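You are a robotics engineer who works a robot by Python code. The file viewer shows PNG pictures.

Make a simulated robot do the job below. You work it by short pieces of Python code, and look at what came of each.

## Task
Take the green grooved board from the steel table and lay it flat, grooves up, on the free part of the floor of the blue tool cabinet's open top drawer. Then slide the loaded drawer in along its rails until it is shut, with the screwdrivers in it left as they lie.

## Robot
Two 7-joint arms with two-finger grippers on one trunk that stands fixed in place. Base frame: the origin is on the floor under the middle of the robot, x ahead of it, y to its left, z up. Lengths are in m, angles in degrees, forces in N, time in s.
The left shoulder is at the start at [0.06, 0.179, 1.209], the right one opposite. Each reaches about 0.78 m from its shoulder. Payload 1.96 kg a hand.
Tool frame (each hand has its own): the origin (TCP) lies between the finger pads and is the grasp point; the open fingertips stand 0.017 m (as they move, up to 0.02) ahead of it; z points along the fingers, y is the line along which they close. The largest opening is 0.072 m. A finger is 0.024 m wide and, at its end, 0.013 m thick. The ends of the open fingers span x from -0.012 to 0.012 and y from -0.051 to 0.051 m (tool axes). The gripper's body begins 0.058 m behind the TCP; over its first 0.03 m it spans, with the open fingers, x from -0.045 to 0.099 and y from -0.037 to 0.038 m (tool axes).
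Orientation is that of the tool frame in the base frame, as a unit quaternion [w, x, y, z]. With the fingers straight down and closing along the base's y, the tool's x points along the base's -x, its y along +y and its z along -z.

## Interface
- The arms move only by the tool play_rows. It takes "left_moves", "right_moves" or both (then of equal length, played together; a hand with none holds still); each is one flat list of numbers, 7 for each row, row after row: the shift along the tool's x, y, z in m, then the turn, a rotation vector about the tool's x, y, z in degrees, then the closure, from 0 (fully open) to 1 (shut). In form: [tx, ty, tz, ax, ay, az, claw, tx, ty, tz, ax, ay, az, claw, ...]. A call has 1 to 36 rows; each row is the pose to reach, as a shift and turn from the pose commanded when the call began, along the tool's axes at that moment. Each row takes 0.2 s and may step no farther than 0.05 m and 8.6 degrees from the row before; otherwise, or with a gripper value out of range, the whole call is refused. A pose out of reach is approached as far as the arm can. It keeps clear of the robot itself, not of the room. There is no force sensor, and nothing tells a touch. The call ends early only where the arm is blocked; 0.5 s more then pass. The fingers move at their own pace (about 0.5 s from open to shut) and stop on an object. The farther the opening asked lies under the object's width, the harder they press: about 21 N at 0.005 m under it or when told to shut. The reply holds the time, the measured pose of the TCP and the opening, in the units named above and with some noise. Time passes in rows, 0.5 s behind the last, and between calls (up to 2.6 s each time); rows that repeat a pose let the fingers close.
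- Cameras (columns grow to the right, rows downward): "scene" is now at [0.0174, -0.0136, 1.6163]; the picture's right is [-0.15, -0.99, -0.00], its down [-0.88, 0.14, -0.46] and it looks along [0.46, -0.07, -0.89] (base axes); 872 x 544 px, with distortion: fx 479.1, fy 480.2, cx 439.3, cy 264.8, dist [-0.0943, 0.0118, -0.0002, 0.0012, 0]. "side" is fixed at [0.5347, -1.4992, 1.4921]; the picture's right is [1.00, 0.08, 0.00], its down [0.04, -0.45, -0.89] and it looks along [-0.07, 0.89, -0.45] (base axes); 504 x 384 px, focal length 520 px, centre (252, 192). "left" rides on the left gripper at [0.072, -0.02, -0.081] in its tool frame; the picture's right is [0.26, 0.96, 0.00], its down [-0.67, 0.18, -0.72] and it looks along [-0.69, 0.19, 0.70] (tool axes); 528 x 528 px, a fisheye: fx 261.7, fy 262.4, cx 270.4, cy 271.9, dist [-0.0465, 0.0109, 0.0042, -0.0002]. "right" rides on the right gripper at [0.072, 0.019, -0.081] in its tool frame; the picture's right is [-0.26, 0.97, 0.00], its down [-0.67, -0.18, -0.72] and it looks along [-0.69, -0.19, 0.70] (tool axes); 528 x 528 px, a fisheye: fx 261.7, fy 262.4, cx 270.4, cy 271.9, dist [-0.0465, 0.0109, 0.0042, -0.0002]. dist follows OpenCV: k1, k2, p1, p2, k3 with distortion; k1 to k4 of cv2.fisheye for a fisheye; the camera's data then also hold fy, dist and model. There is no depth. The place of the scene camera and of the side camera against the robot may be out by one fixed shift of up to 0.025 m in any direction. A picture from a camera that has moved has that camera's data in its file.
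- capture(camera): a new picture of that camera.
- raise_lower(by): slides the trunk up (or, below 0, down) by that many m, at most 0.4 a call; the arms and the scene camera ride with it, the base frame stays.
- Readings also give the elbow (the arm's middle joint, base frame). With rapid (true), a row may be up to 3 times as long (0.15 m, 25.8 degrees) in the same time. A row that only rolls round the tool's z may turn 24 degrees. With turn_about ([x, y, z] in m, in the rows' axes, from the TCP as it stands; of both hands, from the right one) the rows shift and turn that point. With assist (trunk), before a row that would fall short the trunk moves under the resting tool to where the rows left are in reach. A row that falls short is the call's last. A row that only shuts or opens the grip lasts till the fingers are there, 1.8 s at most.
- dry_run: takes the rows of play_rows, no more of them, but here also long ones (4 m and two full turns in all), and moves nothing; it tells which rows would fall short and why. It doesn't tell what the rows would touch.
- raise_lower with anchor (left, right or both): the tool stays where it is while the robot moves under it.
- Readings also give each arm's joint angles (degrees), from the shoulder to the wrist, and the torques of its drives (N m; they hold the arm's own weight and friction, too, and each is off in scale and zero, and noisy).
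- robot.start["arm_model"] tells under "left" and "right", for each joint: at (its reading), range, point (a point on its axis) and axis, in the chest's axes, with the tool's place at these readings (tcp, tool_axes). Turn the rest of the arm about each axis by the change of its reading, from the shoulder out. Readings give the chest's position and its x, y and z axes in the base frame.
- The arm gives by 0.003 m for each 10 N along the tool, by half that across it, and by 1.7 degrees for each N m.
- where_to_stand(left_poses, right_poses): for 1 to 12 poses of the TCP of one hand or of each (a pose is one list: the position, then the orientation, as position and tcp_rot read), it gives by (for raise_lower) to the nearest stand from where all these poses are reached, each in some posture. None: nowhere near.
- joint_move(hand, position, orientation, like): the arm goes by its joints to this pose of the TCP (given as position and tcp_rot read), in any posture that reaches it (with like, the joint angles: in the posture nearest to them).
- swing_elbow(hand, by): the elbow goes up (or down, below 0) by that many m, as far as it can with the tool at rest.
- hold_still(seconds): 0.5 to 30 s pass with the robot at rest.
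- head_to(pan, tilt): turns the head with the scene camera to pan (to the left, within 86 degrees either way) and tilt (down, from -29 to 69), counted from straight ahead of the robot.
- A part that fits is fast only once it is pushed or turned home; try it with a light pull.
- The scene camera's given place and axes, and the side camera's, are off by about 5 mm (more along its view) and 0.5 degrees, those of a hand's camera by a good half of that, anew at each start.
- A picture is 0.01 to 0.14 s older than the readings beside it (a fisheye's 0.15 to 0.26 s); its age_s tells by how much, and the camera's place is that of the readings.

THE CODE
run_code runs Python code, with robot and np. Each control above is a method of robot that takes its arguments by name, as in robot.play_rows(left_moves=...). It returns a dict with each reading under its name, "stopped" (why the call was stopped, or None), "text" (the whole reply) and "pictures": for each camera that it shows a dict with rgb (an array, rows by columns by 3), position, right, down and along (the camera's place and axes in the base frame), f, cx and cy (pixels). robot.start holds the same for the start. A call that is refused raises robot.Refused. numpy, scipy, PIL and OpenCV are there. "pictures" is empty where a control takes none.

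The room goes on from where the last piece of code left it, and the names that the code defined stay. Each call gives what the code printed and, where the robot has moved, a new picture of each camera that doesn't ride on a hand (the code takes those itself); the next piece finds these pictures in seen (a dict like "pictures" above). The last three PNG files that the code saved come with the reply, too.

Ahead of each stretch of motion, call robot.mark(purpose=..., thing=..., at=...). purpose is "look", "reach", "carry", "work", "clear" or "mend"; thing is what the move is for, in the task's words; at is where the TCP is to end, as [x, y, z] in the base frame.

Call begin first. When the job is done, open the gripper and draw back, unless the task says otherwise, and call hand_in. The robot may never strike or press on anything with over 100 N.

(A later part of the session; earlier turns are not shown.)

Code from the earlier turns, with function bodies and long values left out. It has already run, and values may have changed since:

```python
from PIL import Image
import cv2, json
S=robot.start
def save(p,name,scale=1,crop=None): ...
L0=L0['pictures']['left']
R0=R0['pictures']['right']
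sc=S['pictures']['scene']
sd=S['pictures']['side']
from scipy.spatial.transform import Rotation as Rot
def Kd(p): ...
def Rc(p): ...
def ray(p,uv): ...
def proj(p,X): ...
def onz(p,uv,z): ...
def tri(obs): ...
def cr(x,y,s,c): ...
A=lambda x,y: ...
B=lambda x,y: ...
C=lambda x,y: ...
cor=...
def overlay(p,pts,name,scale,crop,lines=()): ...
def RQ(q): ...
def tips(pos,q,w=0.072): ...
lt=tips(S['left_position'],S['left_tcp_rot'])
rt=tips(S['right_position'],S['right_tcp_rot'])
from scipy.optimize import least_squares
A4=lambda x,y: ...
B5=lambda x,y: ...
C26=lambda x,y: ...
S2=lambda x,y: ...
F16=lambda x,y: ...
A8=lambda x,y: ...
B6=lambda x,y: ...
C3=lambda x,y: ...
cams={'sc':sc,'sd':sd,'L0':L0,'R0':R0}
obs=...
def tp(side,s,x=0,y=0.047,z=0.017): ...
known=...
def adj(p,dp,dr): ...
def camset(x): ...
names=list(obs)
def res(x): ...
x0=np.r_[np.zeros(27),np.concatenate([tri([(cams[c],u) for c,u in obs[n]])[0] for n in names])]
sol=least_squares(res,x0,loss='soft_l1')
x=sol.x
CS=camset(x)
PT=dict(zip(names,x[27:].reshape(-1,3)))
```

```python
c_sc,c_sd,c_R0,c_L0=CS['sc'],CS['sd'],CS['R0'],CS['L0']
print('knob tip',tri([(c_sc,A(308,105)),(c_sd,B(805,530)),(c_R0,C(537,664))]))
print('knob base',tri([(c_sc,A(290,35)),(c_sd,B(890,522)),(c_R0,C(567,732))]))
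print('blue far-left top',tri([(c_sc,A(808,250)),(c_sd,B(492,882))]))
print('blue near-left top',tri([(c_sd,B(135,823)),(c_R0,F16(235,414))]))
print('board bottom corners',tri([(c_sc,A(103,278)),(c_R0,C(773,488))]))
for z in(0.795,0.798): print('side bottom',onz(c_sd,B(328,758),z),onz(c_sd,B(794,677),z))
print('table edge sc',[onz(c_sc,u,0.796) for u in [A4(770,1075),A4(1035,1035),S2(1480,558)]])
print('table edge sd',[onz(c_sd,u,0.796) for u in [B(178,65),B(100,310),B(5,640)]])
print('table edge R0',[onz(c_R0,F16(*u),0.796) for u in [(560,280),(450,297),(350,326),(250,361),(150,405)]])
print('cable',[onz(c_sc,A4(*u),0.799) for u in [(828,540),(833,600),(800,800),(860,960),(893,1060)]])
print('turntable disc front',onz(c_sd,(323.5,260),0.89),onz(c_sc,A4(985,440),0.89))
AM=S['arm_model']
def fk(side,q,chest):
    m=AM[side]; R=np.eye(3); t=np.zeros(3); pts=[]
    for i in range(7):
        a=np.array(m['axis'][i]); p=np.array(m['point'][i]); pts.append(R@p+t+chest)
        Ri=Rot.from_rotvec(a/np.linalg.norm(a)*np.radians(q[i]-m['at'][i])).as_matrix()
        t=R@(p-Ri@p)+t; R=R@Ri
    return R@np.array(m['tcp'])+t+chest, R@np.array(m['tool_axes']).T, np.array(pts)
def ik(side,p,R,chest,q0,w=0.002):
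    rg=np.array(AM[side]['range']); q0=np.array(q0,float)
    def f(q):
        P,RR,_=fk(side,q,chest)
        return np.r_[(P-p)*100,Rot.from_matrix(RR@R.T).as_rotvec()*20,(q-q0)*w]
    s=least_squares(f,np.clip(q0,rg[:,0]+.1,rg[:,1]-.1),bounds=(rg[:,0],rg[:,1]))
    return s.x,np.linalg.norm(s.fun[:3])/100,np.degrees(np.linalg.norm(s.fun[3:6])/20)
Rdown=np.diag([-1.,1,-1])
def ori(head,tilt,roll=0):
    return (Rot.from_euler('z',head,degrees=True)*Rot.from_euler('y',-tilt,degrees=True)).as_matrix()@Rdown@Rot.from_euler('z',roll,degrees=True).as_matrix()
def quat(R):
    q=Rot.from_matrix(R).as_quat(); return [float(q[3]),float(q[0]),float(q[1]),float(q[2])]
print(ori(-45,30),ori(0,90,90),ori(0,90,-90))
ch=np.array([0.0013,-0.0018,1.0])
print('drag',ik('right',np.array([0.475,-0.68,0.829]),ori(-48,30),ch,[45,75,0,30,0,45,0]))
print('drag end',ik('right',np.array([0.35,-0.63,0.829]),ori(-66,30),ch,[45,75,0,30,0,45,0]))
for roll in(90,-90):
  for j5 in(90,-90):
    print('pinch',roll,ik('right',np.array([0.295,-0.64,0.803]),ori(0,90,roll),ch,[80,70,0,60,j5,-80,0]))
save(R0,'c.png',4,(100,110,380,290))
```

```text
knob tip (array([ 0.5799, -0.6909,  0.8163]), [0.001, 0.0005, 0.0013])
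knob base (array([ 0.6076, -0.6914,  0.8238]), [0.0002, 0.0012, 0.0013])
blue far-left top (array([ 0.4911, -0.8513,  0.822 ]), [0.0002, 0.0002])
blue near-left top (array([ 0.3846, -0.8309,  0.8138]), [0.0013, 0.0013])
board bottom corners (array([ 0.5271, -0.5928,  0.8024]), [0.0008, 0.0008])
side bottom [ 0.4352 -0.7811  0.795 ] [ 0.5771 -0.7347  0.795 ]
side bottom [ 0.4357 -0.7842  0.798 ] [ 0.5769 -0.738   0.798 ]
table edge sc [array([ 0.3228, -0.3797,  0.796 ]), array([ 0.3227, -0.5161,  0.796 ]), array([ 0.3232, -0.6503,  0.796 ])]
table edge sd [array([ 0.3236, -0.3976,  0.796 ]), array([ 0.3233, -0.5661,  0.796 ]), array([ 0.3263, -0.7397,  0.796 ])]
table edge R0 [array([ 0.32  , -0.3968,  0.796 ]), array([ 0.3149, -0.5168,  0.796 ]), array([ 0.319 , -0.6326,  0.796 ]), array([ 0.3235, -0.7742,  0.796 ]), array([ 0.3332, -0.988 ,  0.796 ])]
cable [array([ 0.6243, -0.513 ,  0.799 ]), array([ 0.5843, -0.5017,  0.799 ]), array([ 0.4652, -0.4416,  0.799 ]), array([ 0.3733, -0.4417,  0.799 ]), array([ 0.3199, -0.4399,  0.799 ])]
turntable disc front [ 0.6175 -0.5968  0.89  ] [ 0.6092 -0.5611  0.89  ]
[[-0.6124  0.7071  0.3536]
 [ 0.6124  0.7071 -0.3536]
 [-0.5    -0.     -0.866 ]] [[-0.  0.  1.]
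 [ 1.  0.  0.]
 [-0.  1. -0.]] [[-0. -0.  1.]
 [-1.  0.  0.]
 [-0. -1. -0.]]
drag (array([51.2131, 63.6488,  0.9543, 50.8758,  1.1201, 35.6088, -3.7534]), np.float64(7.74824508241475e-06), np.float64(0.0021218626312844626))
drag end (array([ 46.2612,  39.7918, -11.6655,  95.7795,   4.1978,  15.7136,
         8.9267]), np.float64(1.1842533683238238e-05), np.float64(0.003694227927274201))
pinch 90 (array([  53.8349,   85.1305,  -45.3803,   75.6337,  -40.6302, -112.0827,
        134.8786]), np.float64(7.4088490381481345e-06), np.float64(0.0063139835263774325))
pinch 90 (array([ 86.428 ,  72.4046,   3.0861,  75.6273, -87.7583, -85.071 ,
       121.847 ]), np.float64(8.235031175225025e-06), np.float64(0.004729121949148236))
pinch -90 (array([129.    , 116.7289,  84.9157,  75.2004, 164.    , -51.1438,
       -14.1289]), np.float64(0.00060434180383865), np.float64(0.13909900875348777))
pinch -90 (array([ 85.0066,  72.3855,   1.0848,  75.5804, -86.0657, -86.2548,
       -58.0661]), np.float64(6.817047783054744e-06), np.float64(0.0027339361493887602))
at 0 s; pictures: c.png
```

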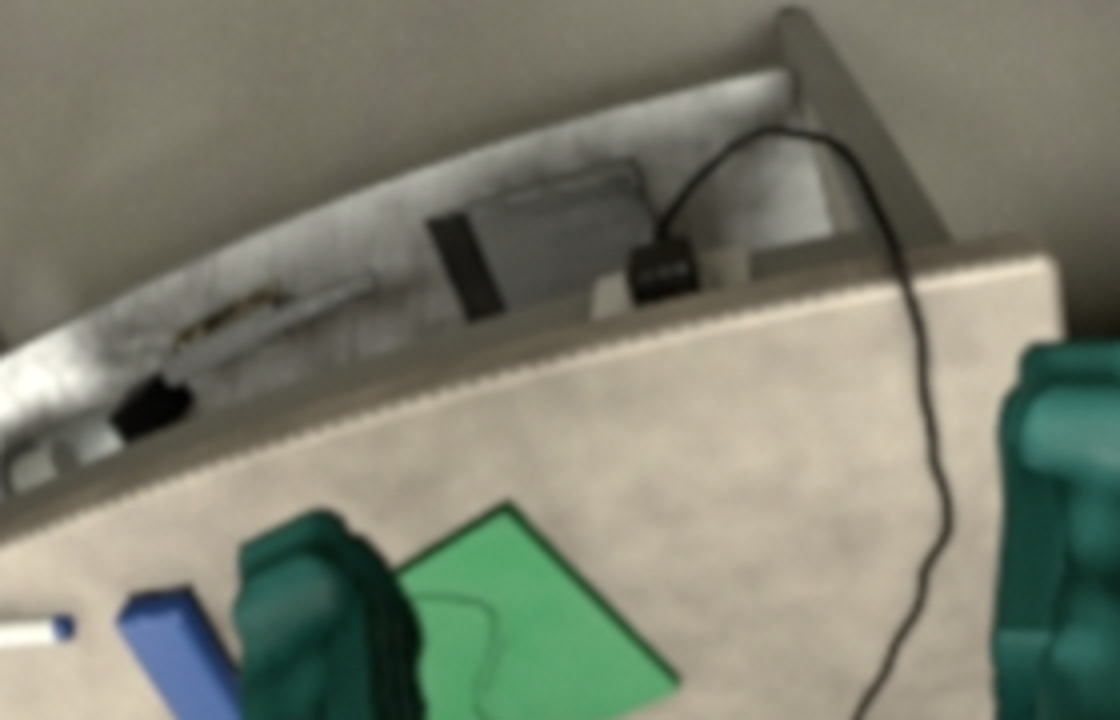

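```python
print('plug',tri([(c_sc,S2(1347,600)),(c_R0,(100+662/4-.5,110+268/4-.5))]))
ch=np.array([0.0013,-0.0018,1.0476])
bc=np.mean([PT[k] for k in('bFL','bFR','bNR','bNL')],0); print(bc)
for h,t in[(-25,25),(-30,25),(-30,30),(-35,30),(-40,25)]:
    print(h,t,ik('right',np.array([0.482,-0.69,0.829]),ori(h,t),ch,[45,75,0,30,0,45,0]),ik('right',np.array([0.349,-0.66,0.829]),ori(h-18.4,t),ch,[45,45,0,90,0,25,0])[0])
print('pinch',ik('right',np.array([0.292,-0.675,0.803]),ori(0,90,-90),ch,[80,70,0,60,-90,-80,-50]))
print('prepinch',ik('right',np.array([0.22,-0.675,0.803]),ori(0,90,-90),ch,[80,70,0,60,-90,-80,-50]))
for t in(60,45):
    print('lay',t,ik('right',np.array([0.66,-0.04,0.92]),ori(0,t,-90),ch,[0,60,0,70,-90,-20,0]))
for t in(45,60,75):
    print('push',t,ik('left',np.array([0.755,0.15,0.925]),ori(0,t),ch,[0,60,0,40,0,0,0]),ik('left',np.array([0.43,0.2,0.925]),ori(0,t),ch,[0,30,0,100,0,0,0]))
P=lambda p,R:list(map(float,p))+quat(R)
print(robot.where_to_stand(right_poses=[P([0.482,-0.69,0.829],ori(-30,28)),P([0.292,-0.675,0.803],ori(0,90,-90)),P([0.22,-0.675,0.803],ori(0,90,-90)),P([0.66,-0.04,0.92],ori(0,60,-90))],left_poses=[P([0.755,0.15,0.925],ori(0,60))]))
```

```text
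plug (array([ 0.3316, -0.5503,  0.7072]), [0.0007, 0.0007])
[ 0.4824 -0.6896  0.808 ]
-25 25 (array([ 55.4984,  86.441 ,  11.7342,  16.1962,   1.4705,  55.    ,
       -32.5746]), np.float64(0.003832132186589743), np.float64(1.0034756285274558)) [ 68.8777  52.253   10.5059  81.601    0.7468  23.1487 -21.3466]
-30 25 (array([ 54.285 ,  87.0174,   8.215 ,  14.8496,   2.7618,  55.    ,
       -26.609 ]), np.float64(0.0021101758849364615), np.float64(0.5233123703443665)) [ 65.6066  51.6208   6.8967  82.2354   1.2782  22.1089 -15.1503]
-30 30 (array([ 57.3275,  77.9239,  11.5794,  33.7518,   3.1011,  41.6995,
       -29.4113]), np.float64(3.6895269740635103e-06), np.float64(0.002227068603497811)) [ 68.7892  50.5217  10.4202  86.7339  -0.8924  14.2386 -14.9848]
-35 30 (array([ 56.0926,  76.2124,   9.243 ,  36.7805,   2.2254,  39.0426,
       -22.5021]), np.float64(4.588415425348166e-06), np.float64(0.0020581827332976184)) [64.0526 49.8899  5.2849 87.187   0.3946 13.3928 -8.6695]
-40 25 (array([ 52.5262,  84.771 ,   3.7209,  18.8425,   2.2053,  52.0848,
       -13.9654]), np.float64(3.2698296411236055e-05), np.float64(0.007948228547894357)) [58.4243 51.1137 -0.9859 82.7794  2.6455 21.2146 -2.7281]
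pinch (array([ 85.8277,  88.4931,   1.6162,  51.7436, -87.8291, -86.0177,
       -50.2999]), np.float64(4.378136975306115e-06), np.float64(0.001358792657203418))
prepinch (array([ 92.4877,  88.2138,  -1.5306,  52.339 , -91.0279, -92.7441,
       -50.5423]), np.float64(4.329921400090043e-06), np.float64(0.0015382724336845922))
lay 60 (array([  -4.3852,   46.5973,   17.617 ,   90.7302, -129.8576,   27.3303,
         40.2079]), np.float64(1.4703892492502143e-05), np.float64(0.009212751130609091))
lay 45 (array([ -6.1682,  46.3159,  15.0524,  81.6884, -70.5156,  20.6006,
       -16.5946]), np.float64(7.038043150068131e-06), np.float64(0.005401714354808899))
push 45 (array([-4.0245, 63.87  , -2.7658, 46.8672, -0.6464, 24.4019,  4.2891]), np.float64(2.0064058793802414e-06), np.float64(0.001401771131206358)) (array([  5.2317,   4.4041,  -0.0844, 146.4572, -13.4782, -16.1201,
         9.1658]), np.float64(8.257385815036846e-06), np.float64(0.004100242372210718))
push 60 (array([-6.5719, 59.3598, -6.3846, 63.0806,  3.7259, -2.0781,  2.6339]), np.float64(4.769820385714605e-06), np.float64(0.0015038617718265315)) (array([ 20.1918,  12.5687,  13.5972, 147.    ,  -8.3062, -36.3789,
         0.4251]), np.float64(0.02164725697614205), np.float64(2.7136294778196355))
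push 75 (array([ -4.8058,  60.907 ,  -2.7626,  69.3752,   6.4235, -25.1996,
        -2.6387]), np.float64(6.802277804458271e-06), np.float64(0.0015946513143237726)) (array([ 30.3363,  31.0207,  20.7005, 147.    , -11.149 , -70.4381,
        -9.6172]), np.float64(0.03098261754028578), np.float64(1.794695224757558))
{'stopped': None, 'text': 'by: None', 'by': None, 'pictures': {}}
at 0 s; pictures: scene, side
```

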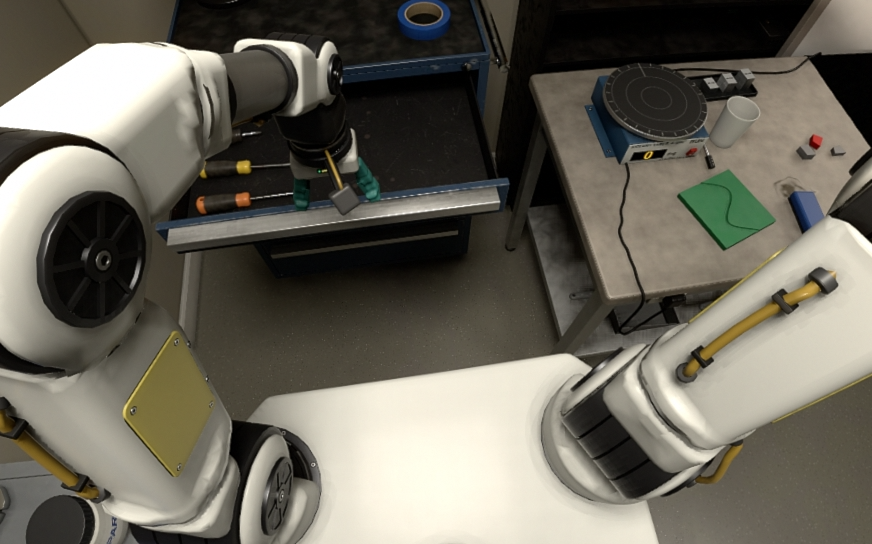

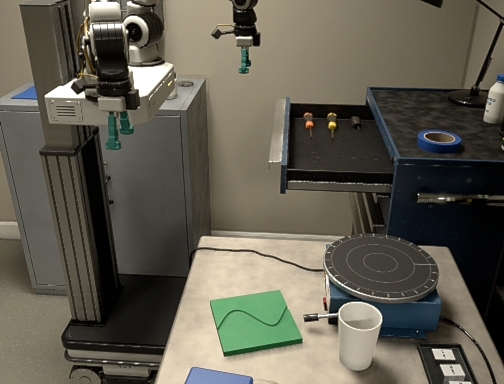

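```python
for nm,ps in [('drag30',P([0.482,-0.69,0.829],ori(-30,30))),('drag35/30',P([0.482,-0.69,0.829],ori(-35,30))),('drag35/33',P([0.482,-0.69,0.829],ori(-35,33))),('drag close',P([0.475,-0.675,0.829],ori(-35,30))),('drag closer',P([0.47,-0.665,0.829],ori(-35,30))),('pinch',P([0.292,-0.675,0.803],ori(0,90,-90))),('pinch64',P([0.292,-0.64,0.803],ori(0,90,-90))),('prepinch',P([0.22,-0.675,0.803],ori(0,90,-90))),('lay',P([0.66,-0.04,0.92],ori(0,60,-90))),('lay45',P([0.62,-0.04,0.90],ori(0,45,-90)))]:
    print(nm,robot.where_to_stand(right_poses=[ps])['text'])
for t in(45,60): print('push',t,robot.where_to_stand(left_poses=[P([0.755,0.15,0.925],ori(0,t))])['text'],robot.where_to_stand(left_poses=[P([0.45,0.15,0.925],ori(0,t))])['text'])
```

```text
drag30 by: None
drag35/30 by: None
drag35/33 by: None
drag close by: -0.2
drag closer by: -0.2
pinch by: -0.4
pinch64 by: -0.4
prepinch by: -0.4
lay by: -0.1
lay45 by: -0.1
push 45 by: None by: 0.0
push 60 by: -0.2 by: 0.0
at 0 s; pictures: scene, side
```

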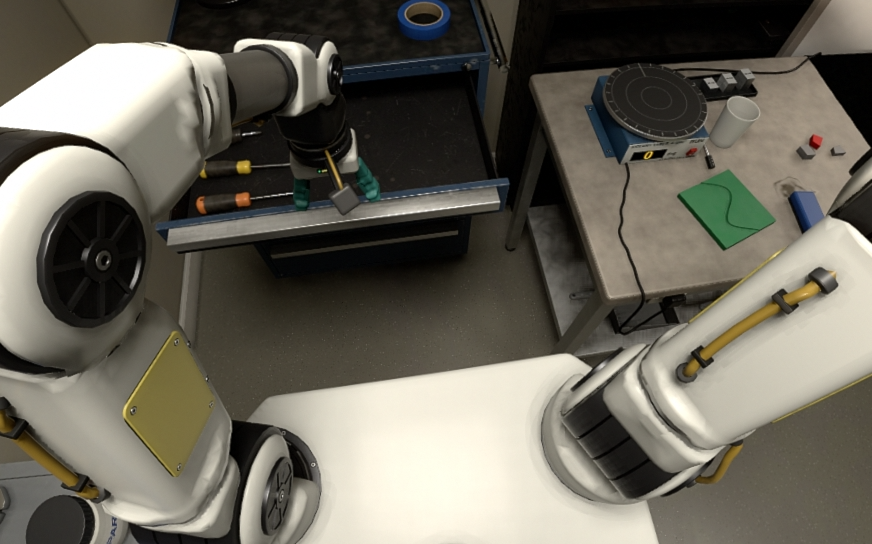

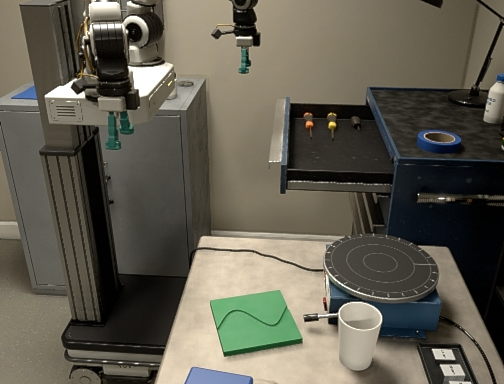

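```python
from scipy.spatial.transform import Slerp
def torows(p0,R0_,poses,claws):
    out=[]
    if np.isscalar(claws): claws=[claws]*len(poses)
    for (p,R),c in zip(poses,claws):
        out+=list(R0_.T@(np.array(p)-p0))+list(np.degrees(Rot.from_matrix(R0_.T@R).as_rotvec()))+[float(c)]
    return [float(v) for v in out]
def steps(p0,R0_,poses):
    ps=[(p0,R0_)]+list(poses)
    return max(np.linalg.norm(np.array(b[0])-a[0]) for a,b in zip(ps[:-1],ps[1:])),max(np.degrees(Rot.from_matrix(a[1].T@b[1]).magnitude()) for a,b in zip(ps[:-1],ps[1:]))
def lin(a,b,n,ease=False):
    sl=Slerp([0,1],Rot.from_matrix([a[1],b[1]])); o=[]
    for i in range(1,n+1):
        s=i/n
        if ease: s=0.5-0.5*np.cos(np.pi*s)
        o.append((np.array(a[0])*(1-s)+np.array(b[0])*s,sl(s).as_matrix()))
    return o
cmd={'right':(np.array([0.1891,-0.5028,1.1168]),Rdown.copy()),'left':(np.array([0.395,0.0731,1.1293]),Rdown.copy())}
def dry(side,poses,dz=0):
    ps=[(np.array(p)+[0,0,dz],R) for p,R in poses]
    return robot.dry_run(**{side+'_moves':torows(*cmd[side],ps,0)})['text']
for dz in(0.2,0.25):
  for nm,pp,h,t in[('a',[0.482,-0.69],-35,30),('b',[0.475,-0.675],-35,30),('c',[0.475,-0.68],-35,33)]:
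    print(dz,nm,dry('right',[(pp+[0.87],ori(h,t)),(pp+[0.826],ori(h,t)),([0.35,-0.65,0.826],ori(h-18.4,t))],dz))
  seq=[([0.475,-0.675,0.87],ori(-35,30)),([0.35,-0.65,0.826],ori(-53,30)),([0.33,-0.66,0.89],ori(-55,55)),([0.28,-0.67,0.90],ori(-50,80,-20)),([0.24,-0.67,0.86],ori(-25,90,-60)),([0.23,-0.67,0.803],ori(0,90,-90)),([0.292,-0.67,0.803],ori(0,90,-90))]
  print(dz,'pinch',dry('right',seq,dz))
```

```text
0.2 a every row is in reach
0.2 b every row is in reach
0.2 c every row is in reach
0.2 pinch every row is in reach
0.25 a every row is in reach
0.25 b every row is in reach
0.25 c every row is in reach
0.25 pinch every row is in reach
at 0 s; pictures: scene, side
```

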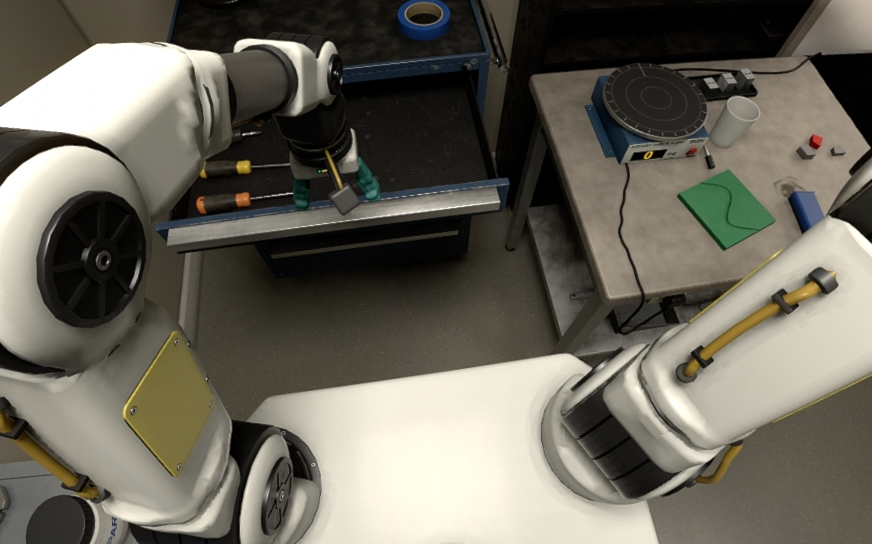

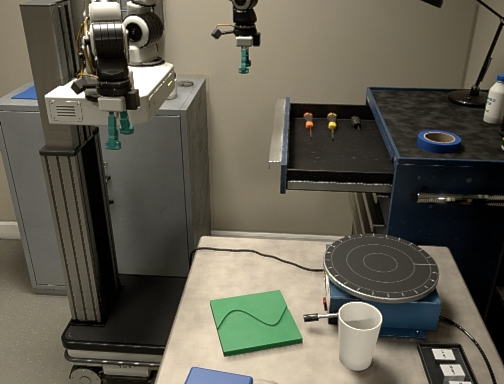

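```python
def show(r,sides=('right',)):
    print('t',r['time_s'],'stopped',r['stopped'],'chest',r['chest position'])
    for s in sides:
        e=np.array(r[s+'_position'])-cmd[s][0]; er=np.degrees(Rot.from_matrix(RQ(r[s+'_tcp_rot']).as_matrix()@cmd[s][1].T).as_rotvec())
        print(s,r[s+'_position'],'err',e,er,'w',r[s+'_grip_width'],'\n  q',r[s+'_joint angles'],'\n  tq',r[s+'_joint torques'],'elbow',r[s+'_elbow'])
def go(right=None,left=None,rc=0,lc=0,**kw):
    a={}
    if right is not None: a['right_moves']=torows(*cmd['right'],right,rc)
    if left is not None: a['left_moves']=torows(*cmd['left'],left,lc)
    r=robot.play_rows(**a,**kw)
    if right is not None: cmd['right']=(np.array(right[-1][0],float),right[-1][1])
    if left is not None: cmd['left']=(np.array(left[-1][0],float),left[-1][1])
    show(r,[s for s,v in(('right',right),('left',left)) if v is not None])
    return r
def cap(c): return robot.capture(camera=c)['pictures'][c]
pre=np.array([0.476,-0.680,0.858]); Rd=ori(-35,30)
robot.mark(purpose='reach',thing='green grooved board',at=[0.476,-0.680,0.826])
r=robot.raise_lower(by=-0.2)
for s in cmd: cmd[s]=(cmd[s][0]+[0,0,-0.2],cmd[s][1])
show(r,('right','left'))
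path=lin(cmd['right'],(pre,Rd),12,True)
path=[(p+[0,0,0.02*np.sin(np.pi*np.linalg.norm(p[:2]-cmd['right'][0][:2])/np.linalg.norm(pre[:2]-cmd['right'][0][:2]))],R) for p,R in path]
print(steps(*cmd['right'],path)); t=dry('right',path); print(t)
if 'every row' in t and r['stopped'] is None and np.linalg.norm(np.array(r['right_position'])-cmd['right'][0])<0.004:
    r=go(right=path)
    R1=cap('right'); save(R1,'r.png',2)
```

```text
t 3.0 stopped None chest [0.0013, -0.0002, 1.0092]
right [0.1895, -0.5013, 0.9175] err [0.0004 0.0015 0.0007] [0.1146 0.     0.    ] w 0.0721 
  q [62.4, 9.6, -6.5, 118.1, 1.4, 52.4, -69.6] 
  tq [0.59, -7.89, -0.62, -5.35, 0.02, -0.15, -0.14] elbow [0.0918, -0.249, 1.2697]
left [0.3944, 0.0739, 0.9307] err [-0.0006  0.0008  0.0014] [ 0.1146  0.1146 -0.1146] w 0.072 
  q [-13.8, 8.7, 3.7, 116.7, -0.6, 54.7, 17.7] 
  tq [0.31, -11.48, 0.24, -4.1, -0.03, -0.07, 0.02] elbow [0.1342, 0.1586, 1.2703]
(np.float64(0.044605759422933856), np.float64(5.925643963629181))
every row is in reach
t 5.8 stopped None chest [0.0021, -0.0005, 1.0086]
right [0.476, -0.6786, 0.8589] err [0.     0.0014 0.0009] [0.0811 0.0962 0.196 ] w 0.0721 
  q [50.6, 62.3, -5.2, 49.1, 19.8, 41.1, -28.7] 
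  tq [0.1, -17.66, -0.41, -6.28, 0.22, -0.63, -0.12] elbow [0.2202, -0.3815, 1.1056]
at 6 s; pictures: scene, side, r.png
```

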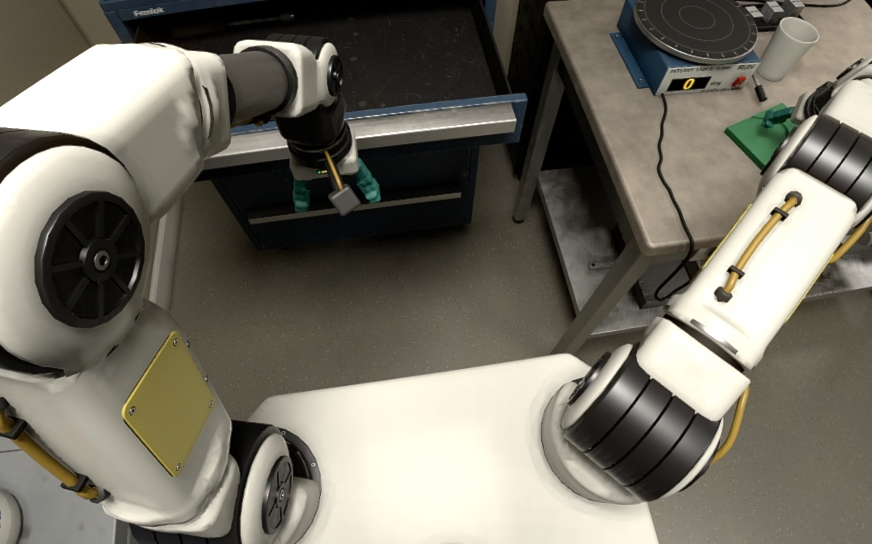

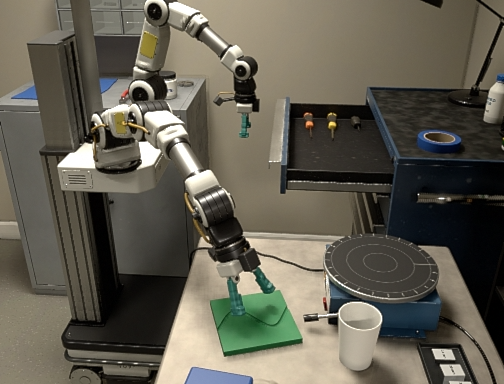

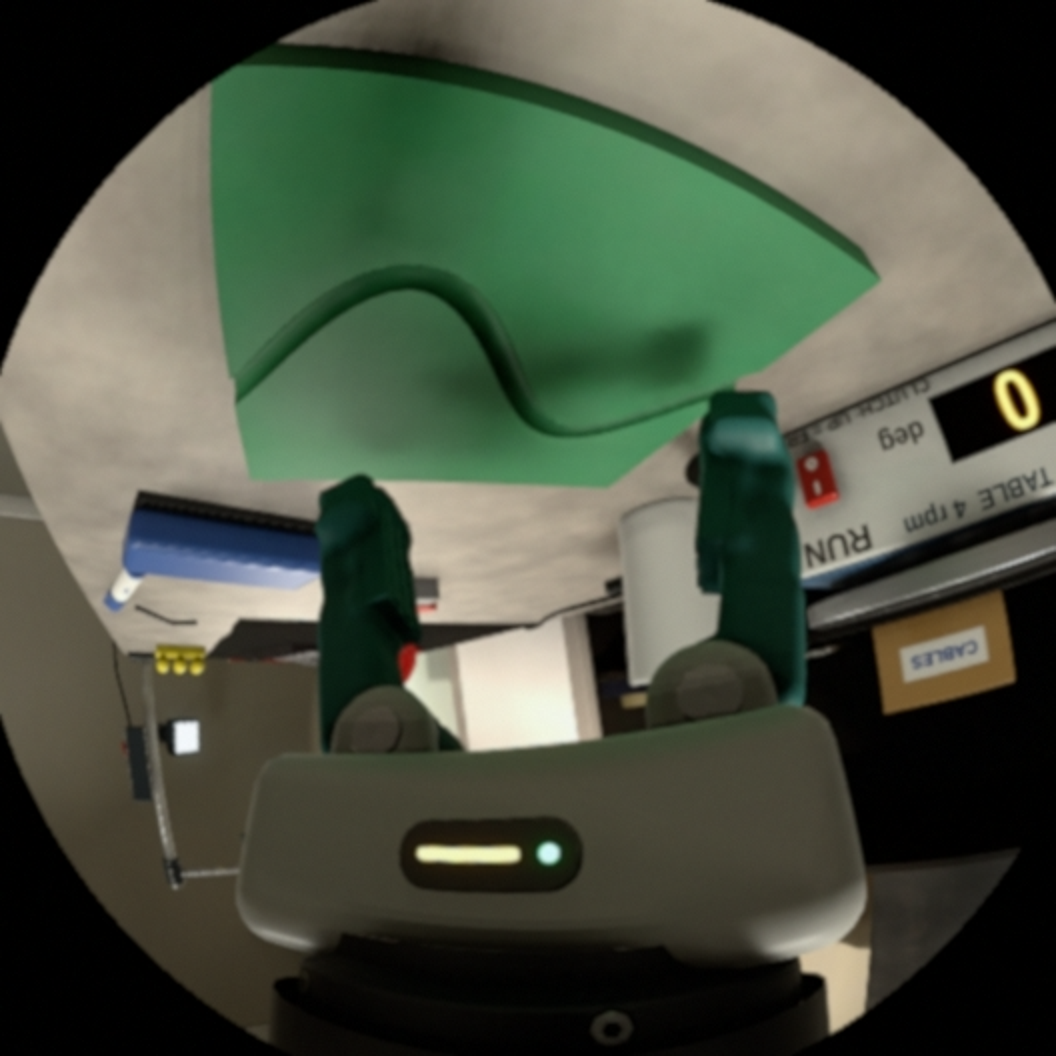

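```python
F2=lambda x,y:cr(x,y,2,(0,0))
def adjl(p,dp,dr):  # error in the camera's own axes
    R=Rc(p); return adj(p,R@dp,R@dr)
sc1=seen['scene']; sd1=seen['side']
cams2={'sc':(sc,'sc'),'sd':(sd,'sd'),'L0':(L0,'L'),'R0':(R0,'R'),'R1':(R1,'R')}
obs['bFL'].append(('R1',F2(880,280))); obs['bFR'].append(('R1',F2(611,487))); obs['bNR'].append(('R1',F2(252,480)))
obs['bFLb']=[('R1',F2(862,249)),('sc',A(103,278)),('R0',C(773,488))]
obs.pop('spot1')
names=list(obs)
def fix(p,kind,x=None):
    if x is None: x=XC
    if kind=='sc': return adjl(adj(p,x[:3],np.zeros(3)),x[3:6],x[6:9])
    if kind=='sd': return adjl(adj(p,x[:3],np.zeros(3)),x[9:12],x[12:15])
    if kind=='L': return adjl(p,x[15:18],x[18:21])
    return adjl(p,x[21:24],x[24:27])
def res(x):
    c={k:fix(p,kd,x) for k,(p,kd) in cams2.items()}
    r=[x[:3]/0.015,x[3:6]/0.004,x[6:9]/np.radians(.4),x[9:12]/0.004,x[12:15]/np.radians(.4),x[15:18]/0.002,x[18:21]/np.radians(.3),x[21:24]/0.002,x[24:27]/np.radians(.3)]
    Pp=dict(zip(names,x[27:].reshape(-1,3)))
    for n in names:
        for cn,uv in obs[n]: r.append((proj(c[cn],Pp[n])[0]-uv)/0.6)
    for cn,uv,X in known: r.append((proj(c[cn],X)[0]-uv)/1.2)
    zs=np.array([Pp[k][2] for k in('bFL','bFR','bNR','bNL')]); r.append((zs-zs.mean())/0.0003)
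    return np.concatenate(r)
x0=np.r_[np.zeros(27),np.concatenate([PT.get(n,PT['bFL']) for n in names])]
sol=least_squares(res,x0,loss='soft_l1'); XC=sol.x[:27]; PT=dict(zip(names,sol.x[27:].reshape(-1,3)))
print(XC.reshape(-1,3))
for n in names: print(n,PT[n],[np.round(proj(fix(*cams2[c]),PT[n])[0]-u,1) for c,u in obs[n]])
cov=np.linalg.inv(sol.jac.T@sol.jac); print('sd bFL',np.sqrt(np.diag(cov))[27:30])
sq=[PT[k] for k in('bFL','bFR','bNR','bNL','bFL')]
overlay(fix(R1,'R'),tips(r['right_position'],r['right_tcp_rot']),'r.png',2,(0,0,528,528),[sq])
overlay(fix(sd1,'sd'),tips(r['right_position'],r['right_tcp_rot']),'b.png',7,(190,230,320,370),[sq])
```

```text
[[ 0.0035  0.0143  0.003 ]
 [ 0.0004  0.0004  0.001 ]
 [-0.0022  0.005  -0.0085]
 [ 0.0003 -0.0018  0.0004]
 [-0.0045  0.004  -0.001 ]
 [ 0.0006  0.0016  0.0006]
 [-0.0009  0.0028  0.001 ]
 [-0.0003 -0.0022 -0.0006]
 [-0.0019  0.0012  0.0016]]
bFL [ 0.528  -0.5972  0.8114] [array([ 0.2, -0.4]), array([-0.3,  0.2]), array([0.1, 0.6]), array([ 0. , -0.1])]
bFR [ 0.5761 -0.7373  0.8115] [array([-0.2, -0.1]), array([ 0.5, -0.3]), array([ 0.1, -0.1]), array([-0.4, -0.2])]
bNR [ 0.4345 -0.7854  0.8115] [array([0.3, 0. ]), array([-0.2, -0. ]), array([ 0.1, -0.1])]
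bNL [ 0.3873 -0.643   0.8114] [array([ 0. , -0.3]), array([-0.3, -0.2]), array([-0. ,  0.1])]
bNLb [ 0.3868 -0.6435  0.8016] [array([ 0. , -0.1]), array([ 0. , -0.1])]
g1 [ 0.545  -0.6543  0.8146] [array([0. , 0.3]), array([ 0.1, -0. ]), array([0. , 0.3])]
g2 [ 0.4153 -0.732   0.8158] [array([-0., -0.]), array([-0.,  0.])]
pRf [ 0.5185 -0.2067  0.925 ] [array([ 0.2, -0.1]), array([0.3, 0.7]), array([-0.1, -0.1]), array([1.5, 0. ])]
pRb [ 0.531  -0.2066  0.9273] [array([-0. , -0.2]), array([-0.2,  0.1]), array([ 0., -0.])]
pRbot [ 0.5174 -0.2059  0.8406] [array([0. , 0.1]), array([ 0.1, -0. ])]
pLf [0.5179 0.4229 0.9226] [array([0.2, 0.3]), array([-0.1,  0.7]), array([0.2, 1.1])]
hRf [ 0.4837 -0.1821  0.9248] [array([0. , 0.2]), array([ 0.2, -0.1]), array([-0.,  0.])]
hRb [ 0.5161 -0.1826  0.9252] [array([0.3, 0.2]), array([-0.5,  0. ]), array([0.3, 0.6])]
hLf [0.4834 0.3999 0.9234] [array([-0.1, -0.2]), array([-0.1,  0. ]), array([-0. , -0.2])]
cabR [ 0.8151 -0.226   0.9686] [array([-0.1,  0.5]), array([ 0.4, -0.3]), array([-0.3,  0. ])]
tipO [0.6103 0.1793 0.8544] [array([ 0.3, -0.2]), array([-0. , -0.2])]
tipY [0.6818 0.1739 0.8537] [array([-0.,  0.]), array([0., 0.])]
tipK [0.7787 0.2636 0.8588] [array([-0.2, -0. ]), array([-0.3, -0.4]), array([-0.3, -0.3])]
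spot2 [0.7382 0.0404 0.8506] [array([ 0.1, -0.1]), array([0.3, 0. ]), array([0.4, 0.1])]
tabC [ 0.3237 -0.3741  0.7962] [array([-0.3,  0.1]), array([-0.5, -0.1]), array([-0.2,  0.3])]
bFLb [ 0.5292 -0.5969  0.7992] [array([0.1, 0.1]), array([-0.3, -0. ]), array([-0.6, -1. ])]
sd bFL [0.0015 0.0015 0.0019]
at 6 s; pictures: r.png, b.png
```

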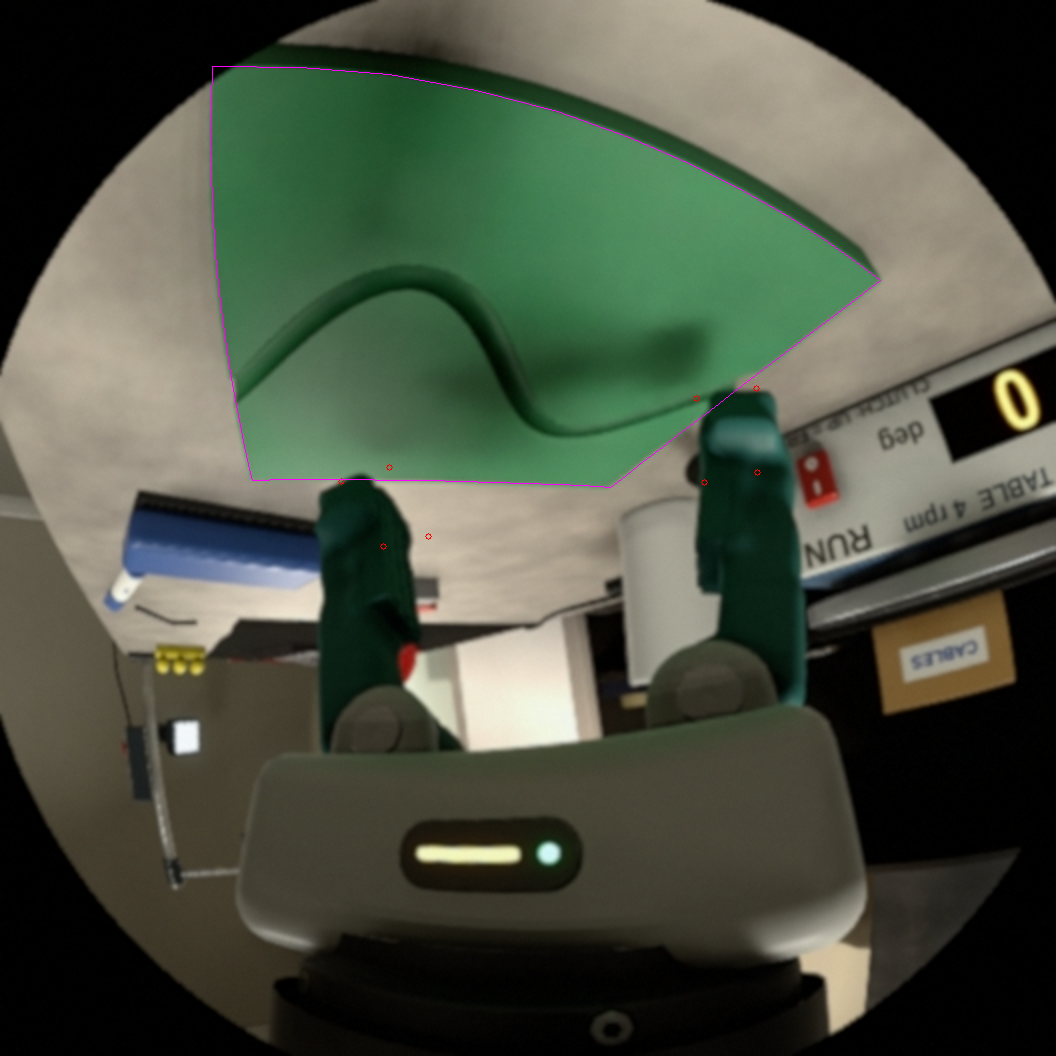

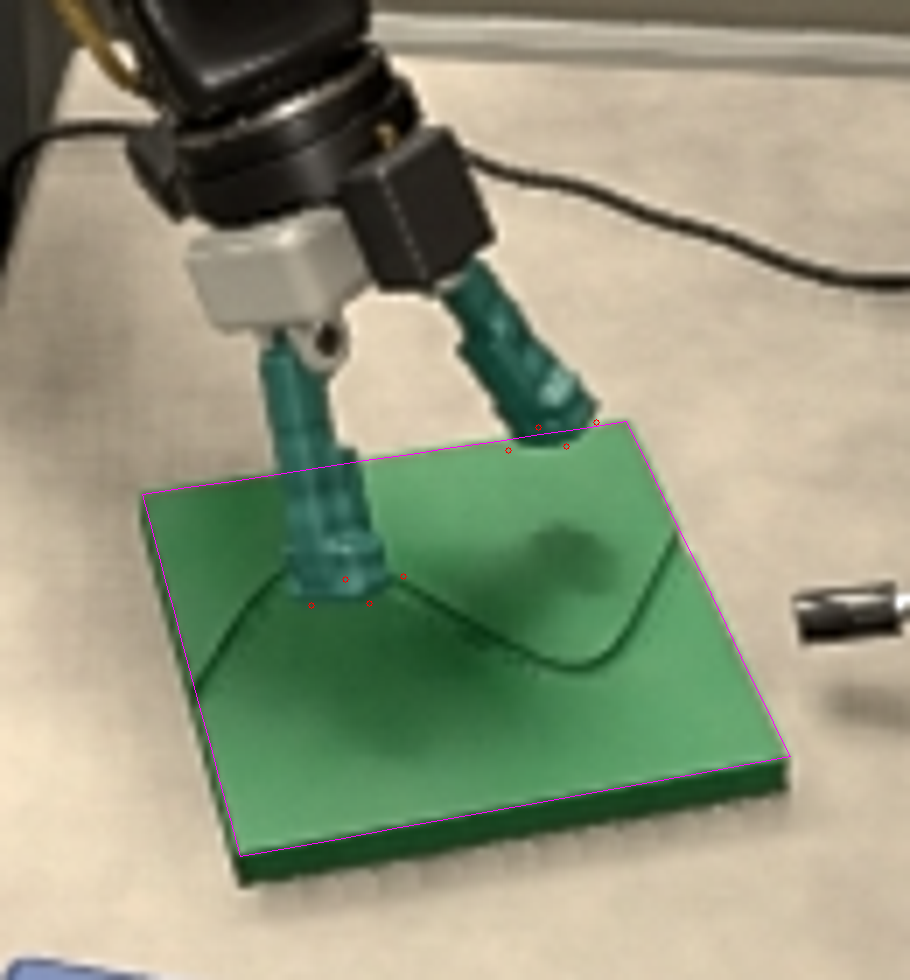

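```python
cmd['right']=(cmd['right'][0]+[0,0.0014,0.0008],cmd['right'][1])
r_free=r
tgt=np.array([0.481,-0.682,0.8290])
p0=cmd['right'][0]
path=[(p0+(tgt-p0)*s,Rd) for s in(0.3,0.62,0.82,0.93,1.0)]
r=go(right=path)
def jac(side,r):
    ch=np.array(r['chest position']); q=np.array(r[side+'_joint angles']); P0=fk(side,q,ch)[0]
    return np.array([(fk(side,q+np.eye(7)[i]*.01,ch)[0]-P0)/np.radians(.01) for i in range(7)])
print(jac('right',r)); print(np.array(r['right_joint torques'])-r_free['right_joint torques'])
R2=cap('right'); save(R2,'r.png',2)
```

```text
t 7.1 stopped None chest [0.0019, -0.0002, 1.0087]
right [0.4826, -0.6834, 0.8317] err [ 0.0016 -0.0014  0.0027] [-0.2056 -0.0767  0.124 ] w 0.0721 
  q [50.7, 67.4, -4.8, 45.0, 19.9, 39.9, -28.8] 
  tq [0.41, -14.45, -0.26, -4.66, 0.07, -0.14, -0.21] elbow [0.2231, -0.3814, 1.0817]
[[-0.5037 -0.4203  0.    ]
 [-0.1116  0.1364 -0.6562]
 [ 0.32    0.2651  0.0059]
 [-0.1737  0.1769 -0.3922]
 [ 0.1015  0.0581  0.0291]
 [-0.0651  0.1554 -0.0835]
 [-0.0001 -0.     -0.    ]]
[ 0.31  3.21  0.15  1.62 -0.15  0.49 -0.09]
at 7 s; pictures: scene, side, r.png
```

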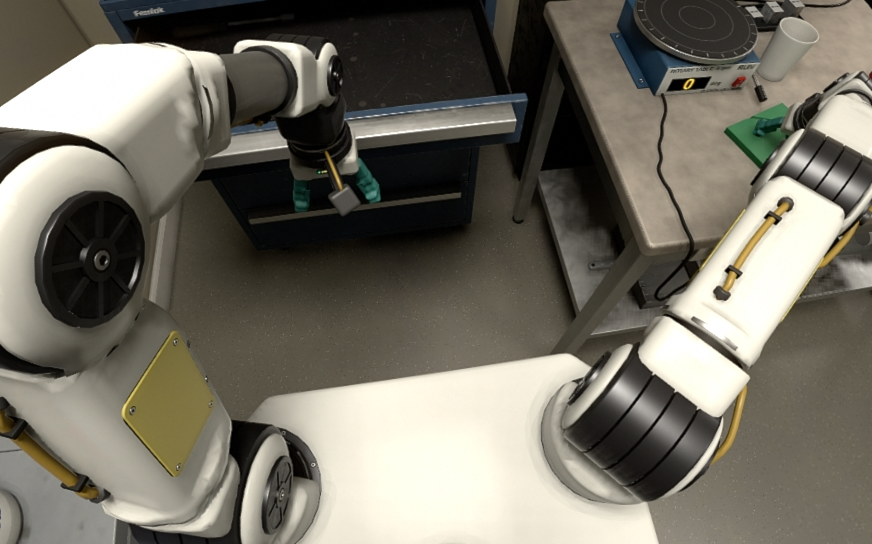

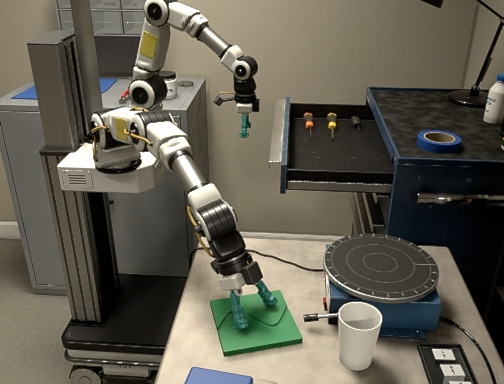

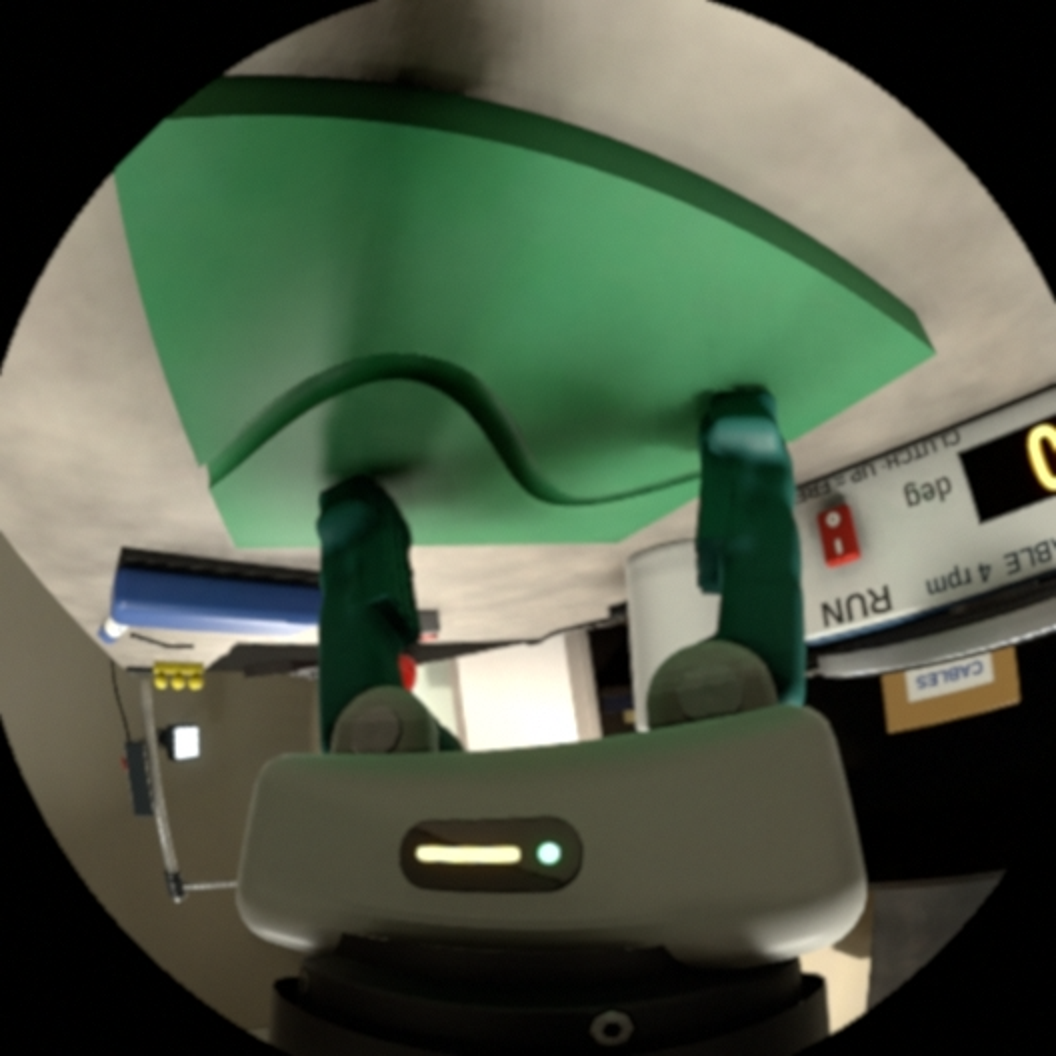

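```python
c0=np.mean([PT[k] for k in('bFL','bFR','bNR','bNL')],0); c1=np.array([0.349,-0.655,c0[2]]); print(c0)
tcp0=cmd['right'][0].copy(); tcp0[2]=0.8268
def dragpose(s):
    Rz=Rot.from_euler('z',-18.5*s,degrees=True).as_matrix()
    return (c0+(c1-c0)*s+Rz@(tcp0-c0), Rz@Rd)
def boardat(s):
    Rz=Rot.from_euler('z',-18.5*s,degrees=True).as_matrix()
    return [c0+(c1-c0)*s+Rz@(p-c0) for p in sq]
robot.mark(purpose='work',thing='green grooved board (slide it over the table edge)',at=[float(v) for v in dragpose(1)[0]])
r=go(right=[dragpose(s) for s in(0,0.03,0.09,0.17,0.25,0.3)])
R3=cap('right'); overlay(fix(R3,'R'),[],'r.png',2,(0,0,528,528),[boardat(0.3)])
```

```text
[ 0.4815 -0.6907  0.8115]
t 8.7 stopped None chest [0.0021, -0.0, 1.0096]
right [0.4436, -0.672, 0.8325] err [ 0.0015 -0.0007  0.0057] [-0.2908 -0.3064  0.0299] w 0.0721 
  q [51.3, 57.4, -5.1, 64.0, 21.2, 30.4, -28.1] 
  tq [1.85, -10.15, -1.38, -1.78, -0.23, 0.57, -0.09] elbow [0.2121, -0.3705, 1.1254]
at 9 s; pictures: scene, side, r.png
```

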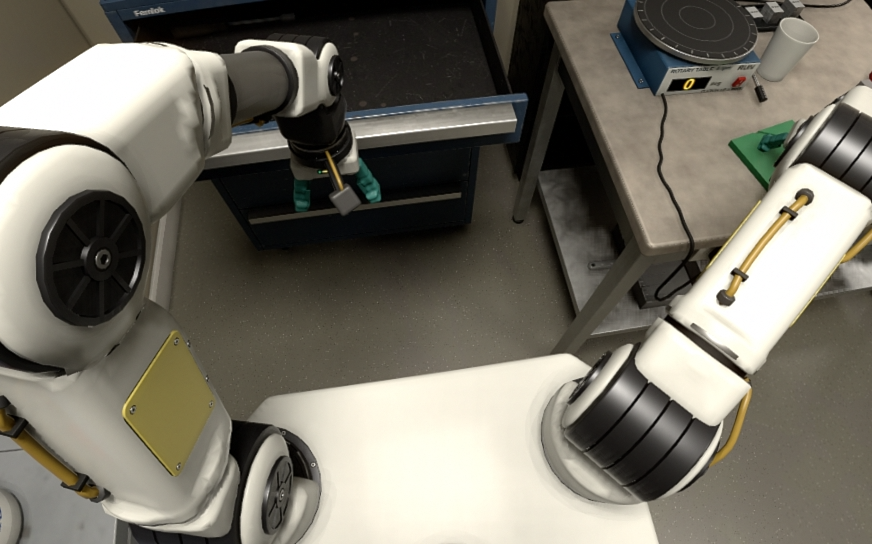

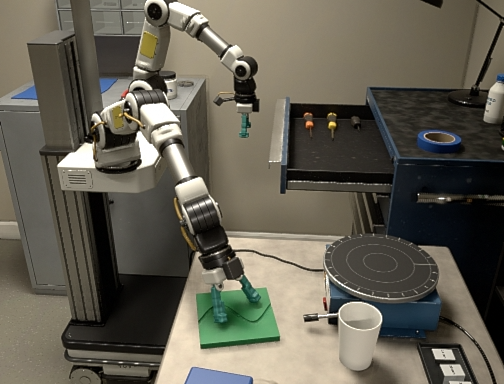

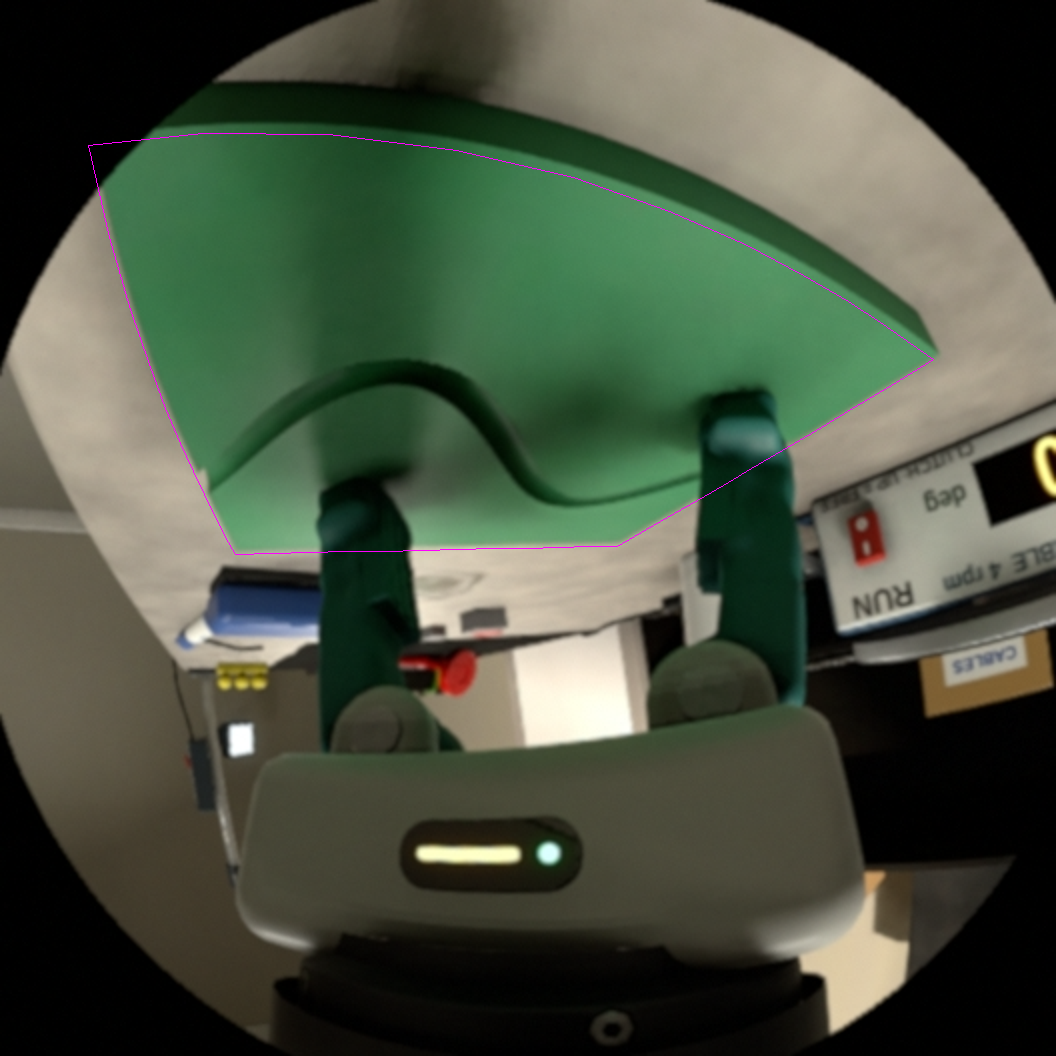

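```python
r=go(right=[dragpose(s) for s in(0.36,0.46,0.58,0.7,0.81,0.9,0.96,1.0)])
R4=cap('right'); overlay(fix(R4,'R'),[],'r.png',2,(0,0,528,528),[boardat(1),[[0.322,-0.4,0.8],[0.322,-0.9,0.8]]])
sd4=cap('side'); overlay(fix(sd4,'sd'),[],'b.png',6,(120,220,290,384),[boardat(1),[[0.322,-0.4,0.8],[0.322,-0.9,0.8]]])
```

```text
t 10.6 stopped None chest [0.002, 0.0002, 1.0097]
right [0.3544, -0.6481, 0.8307] err [ 0.0031 -0.0015  0.0039] [-0.2203 -0.0164  0.0197] w 0.0721 
  q [53.4, 42.8, -7.3, 91.2, 24.0, 17.3, -25.1] 
  tq [1.91, -8.74, -1.83, -1.05, -0.14, 0.51, -0.15] elbow [0.1828, -0.3489, 1.1834]
at 11 s; pictures: scene, side, r.png, b.png
```

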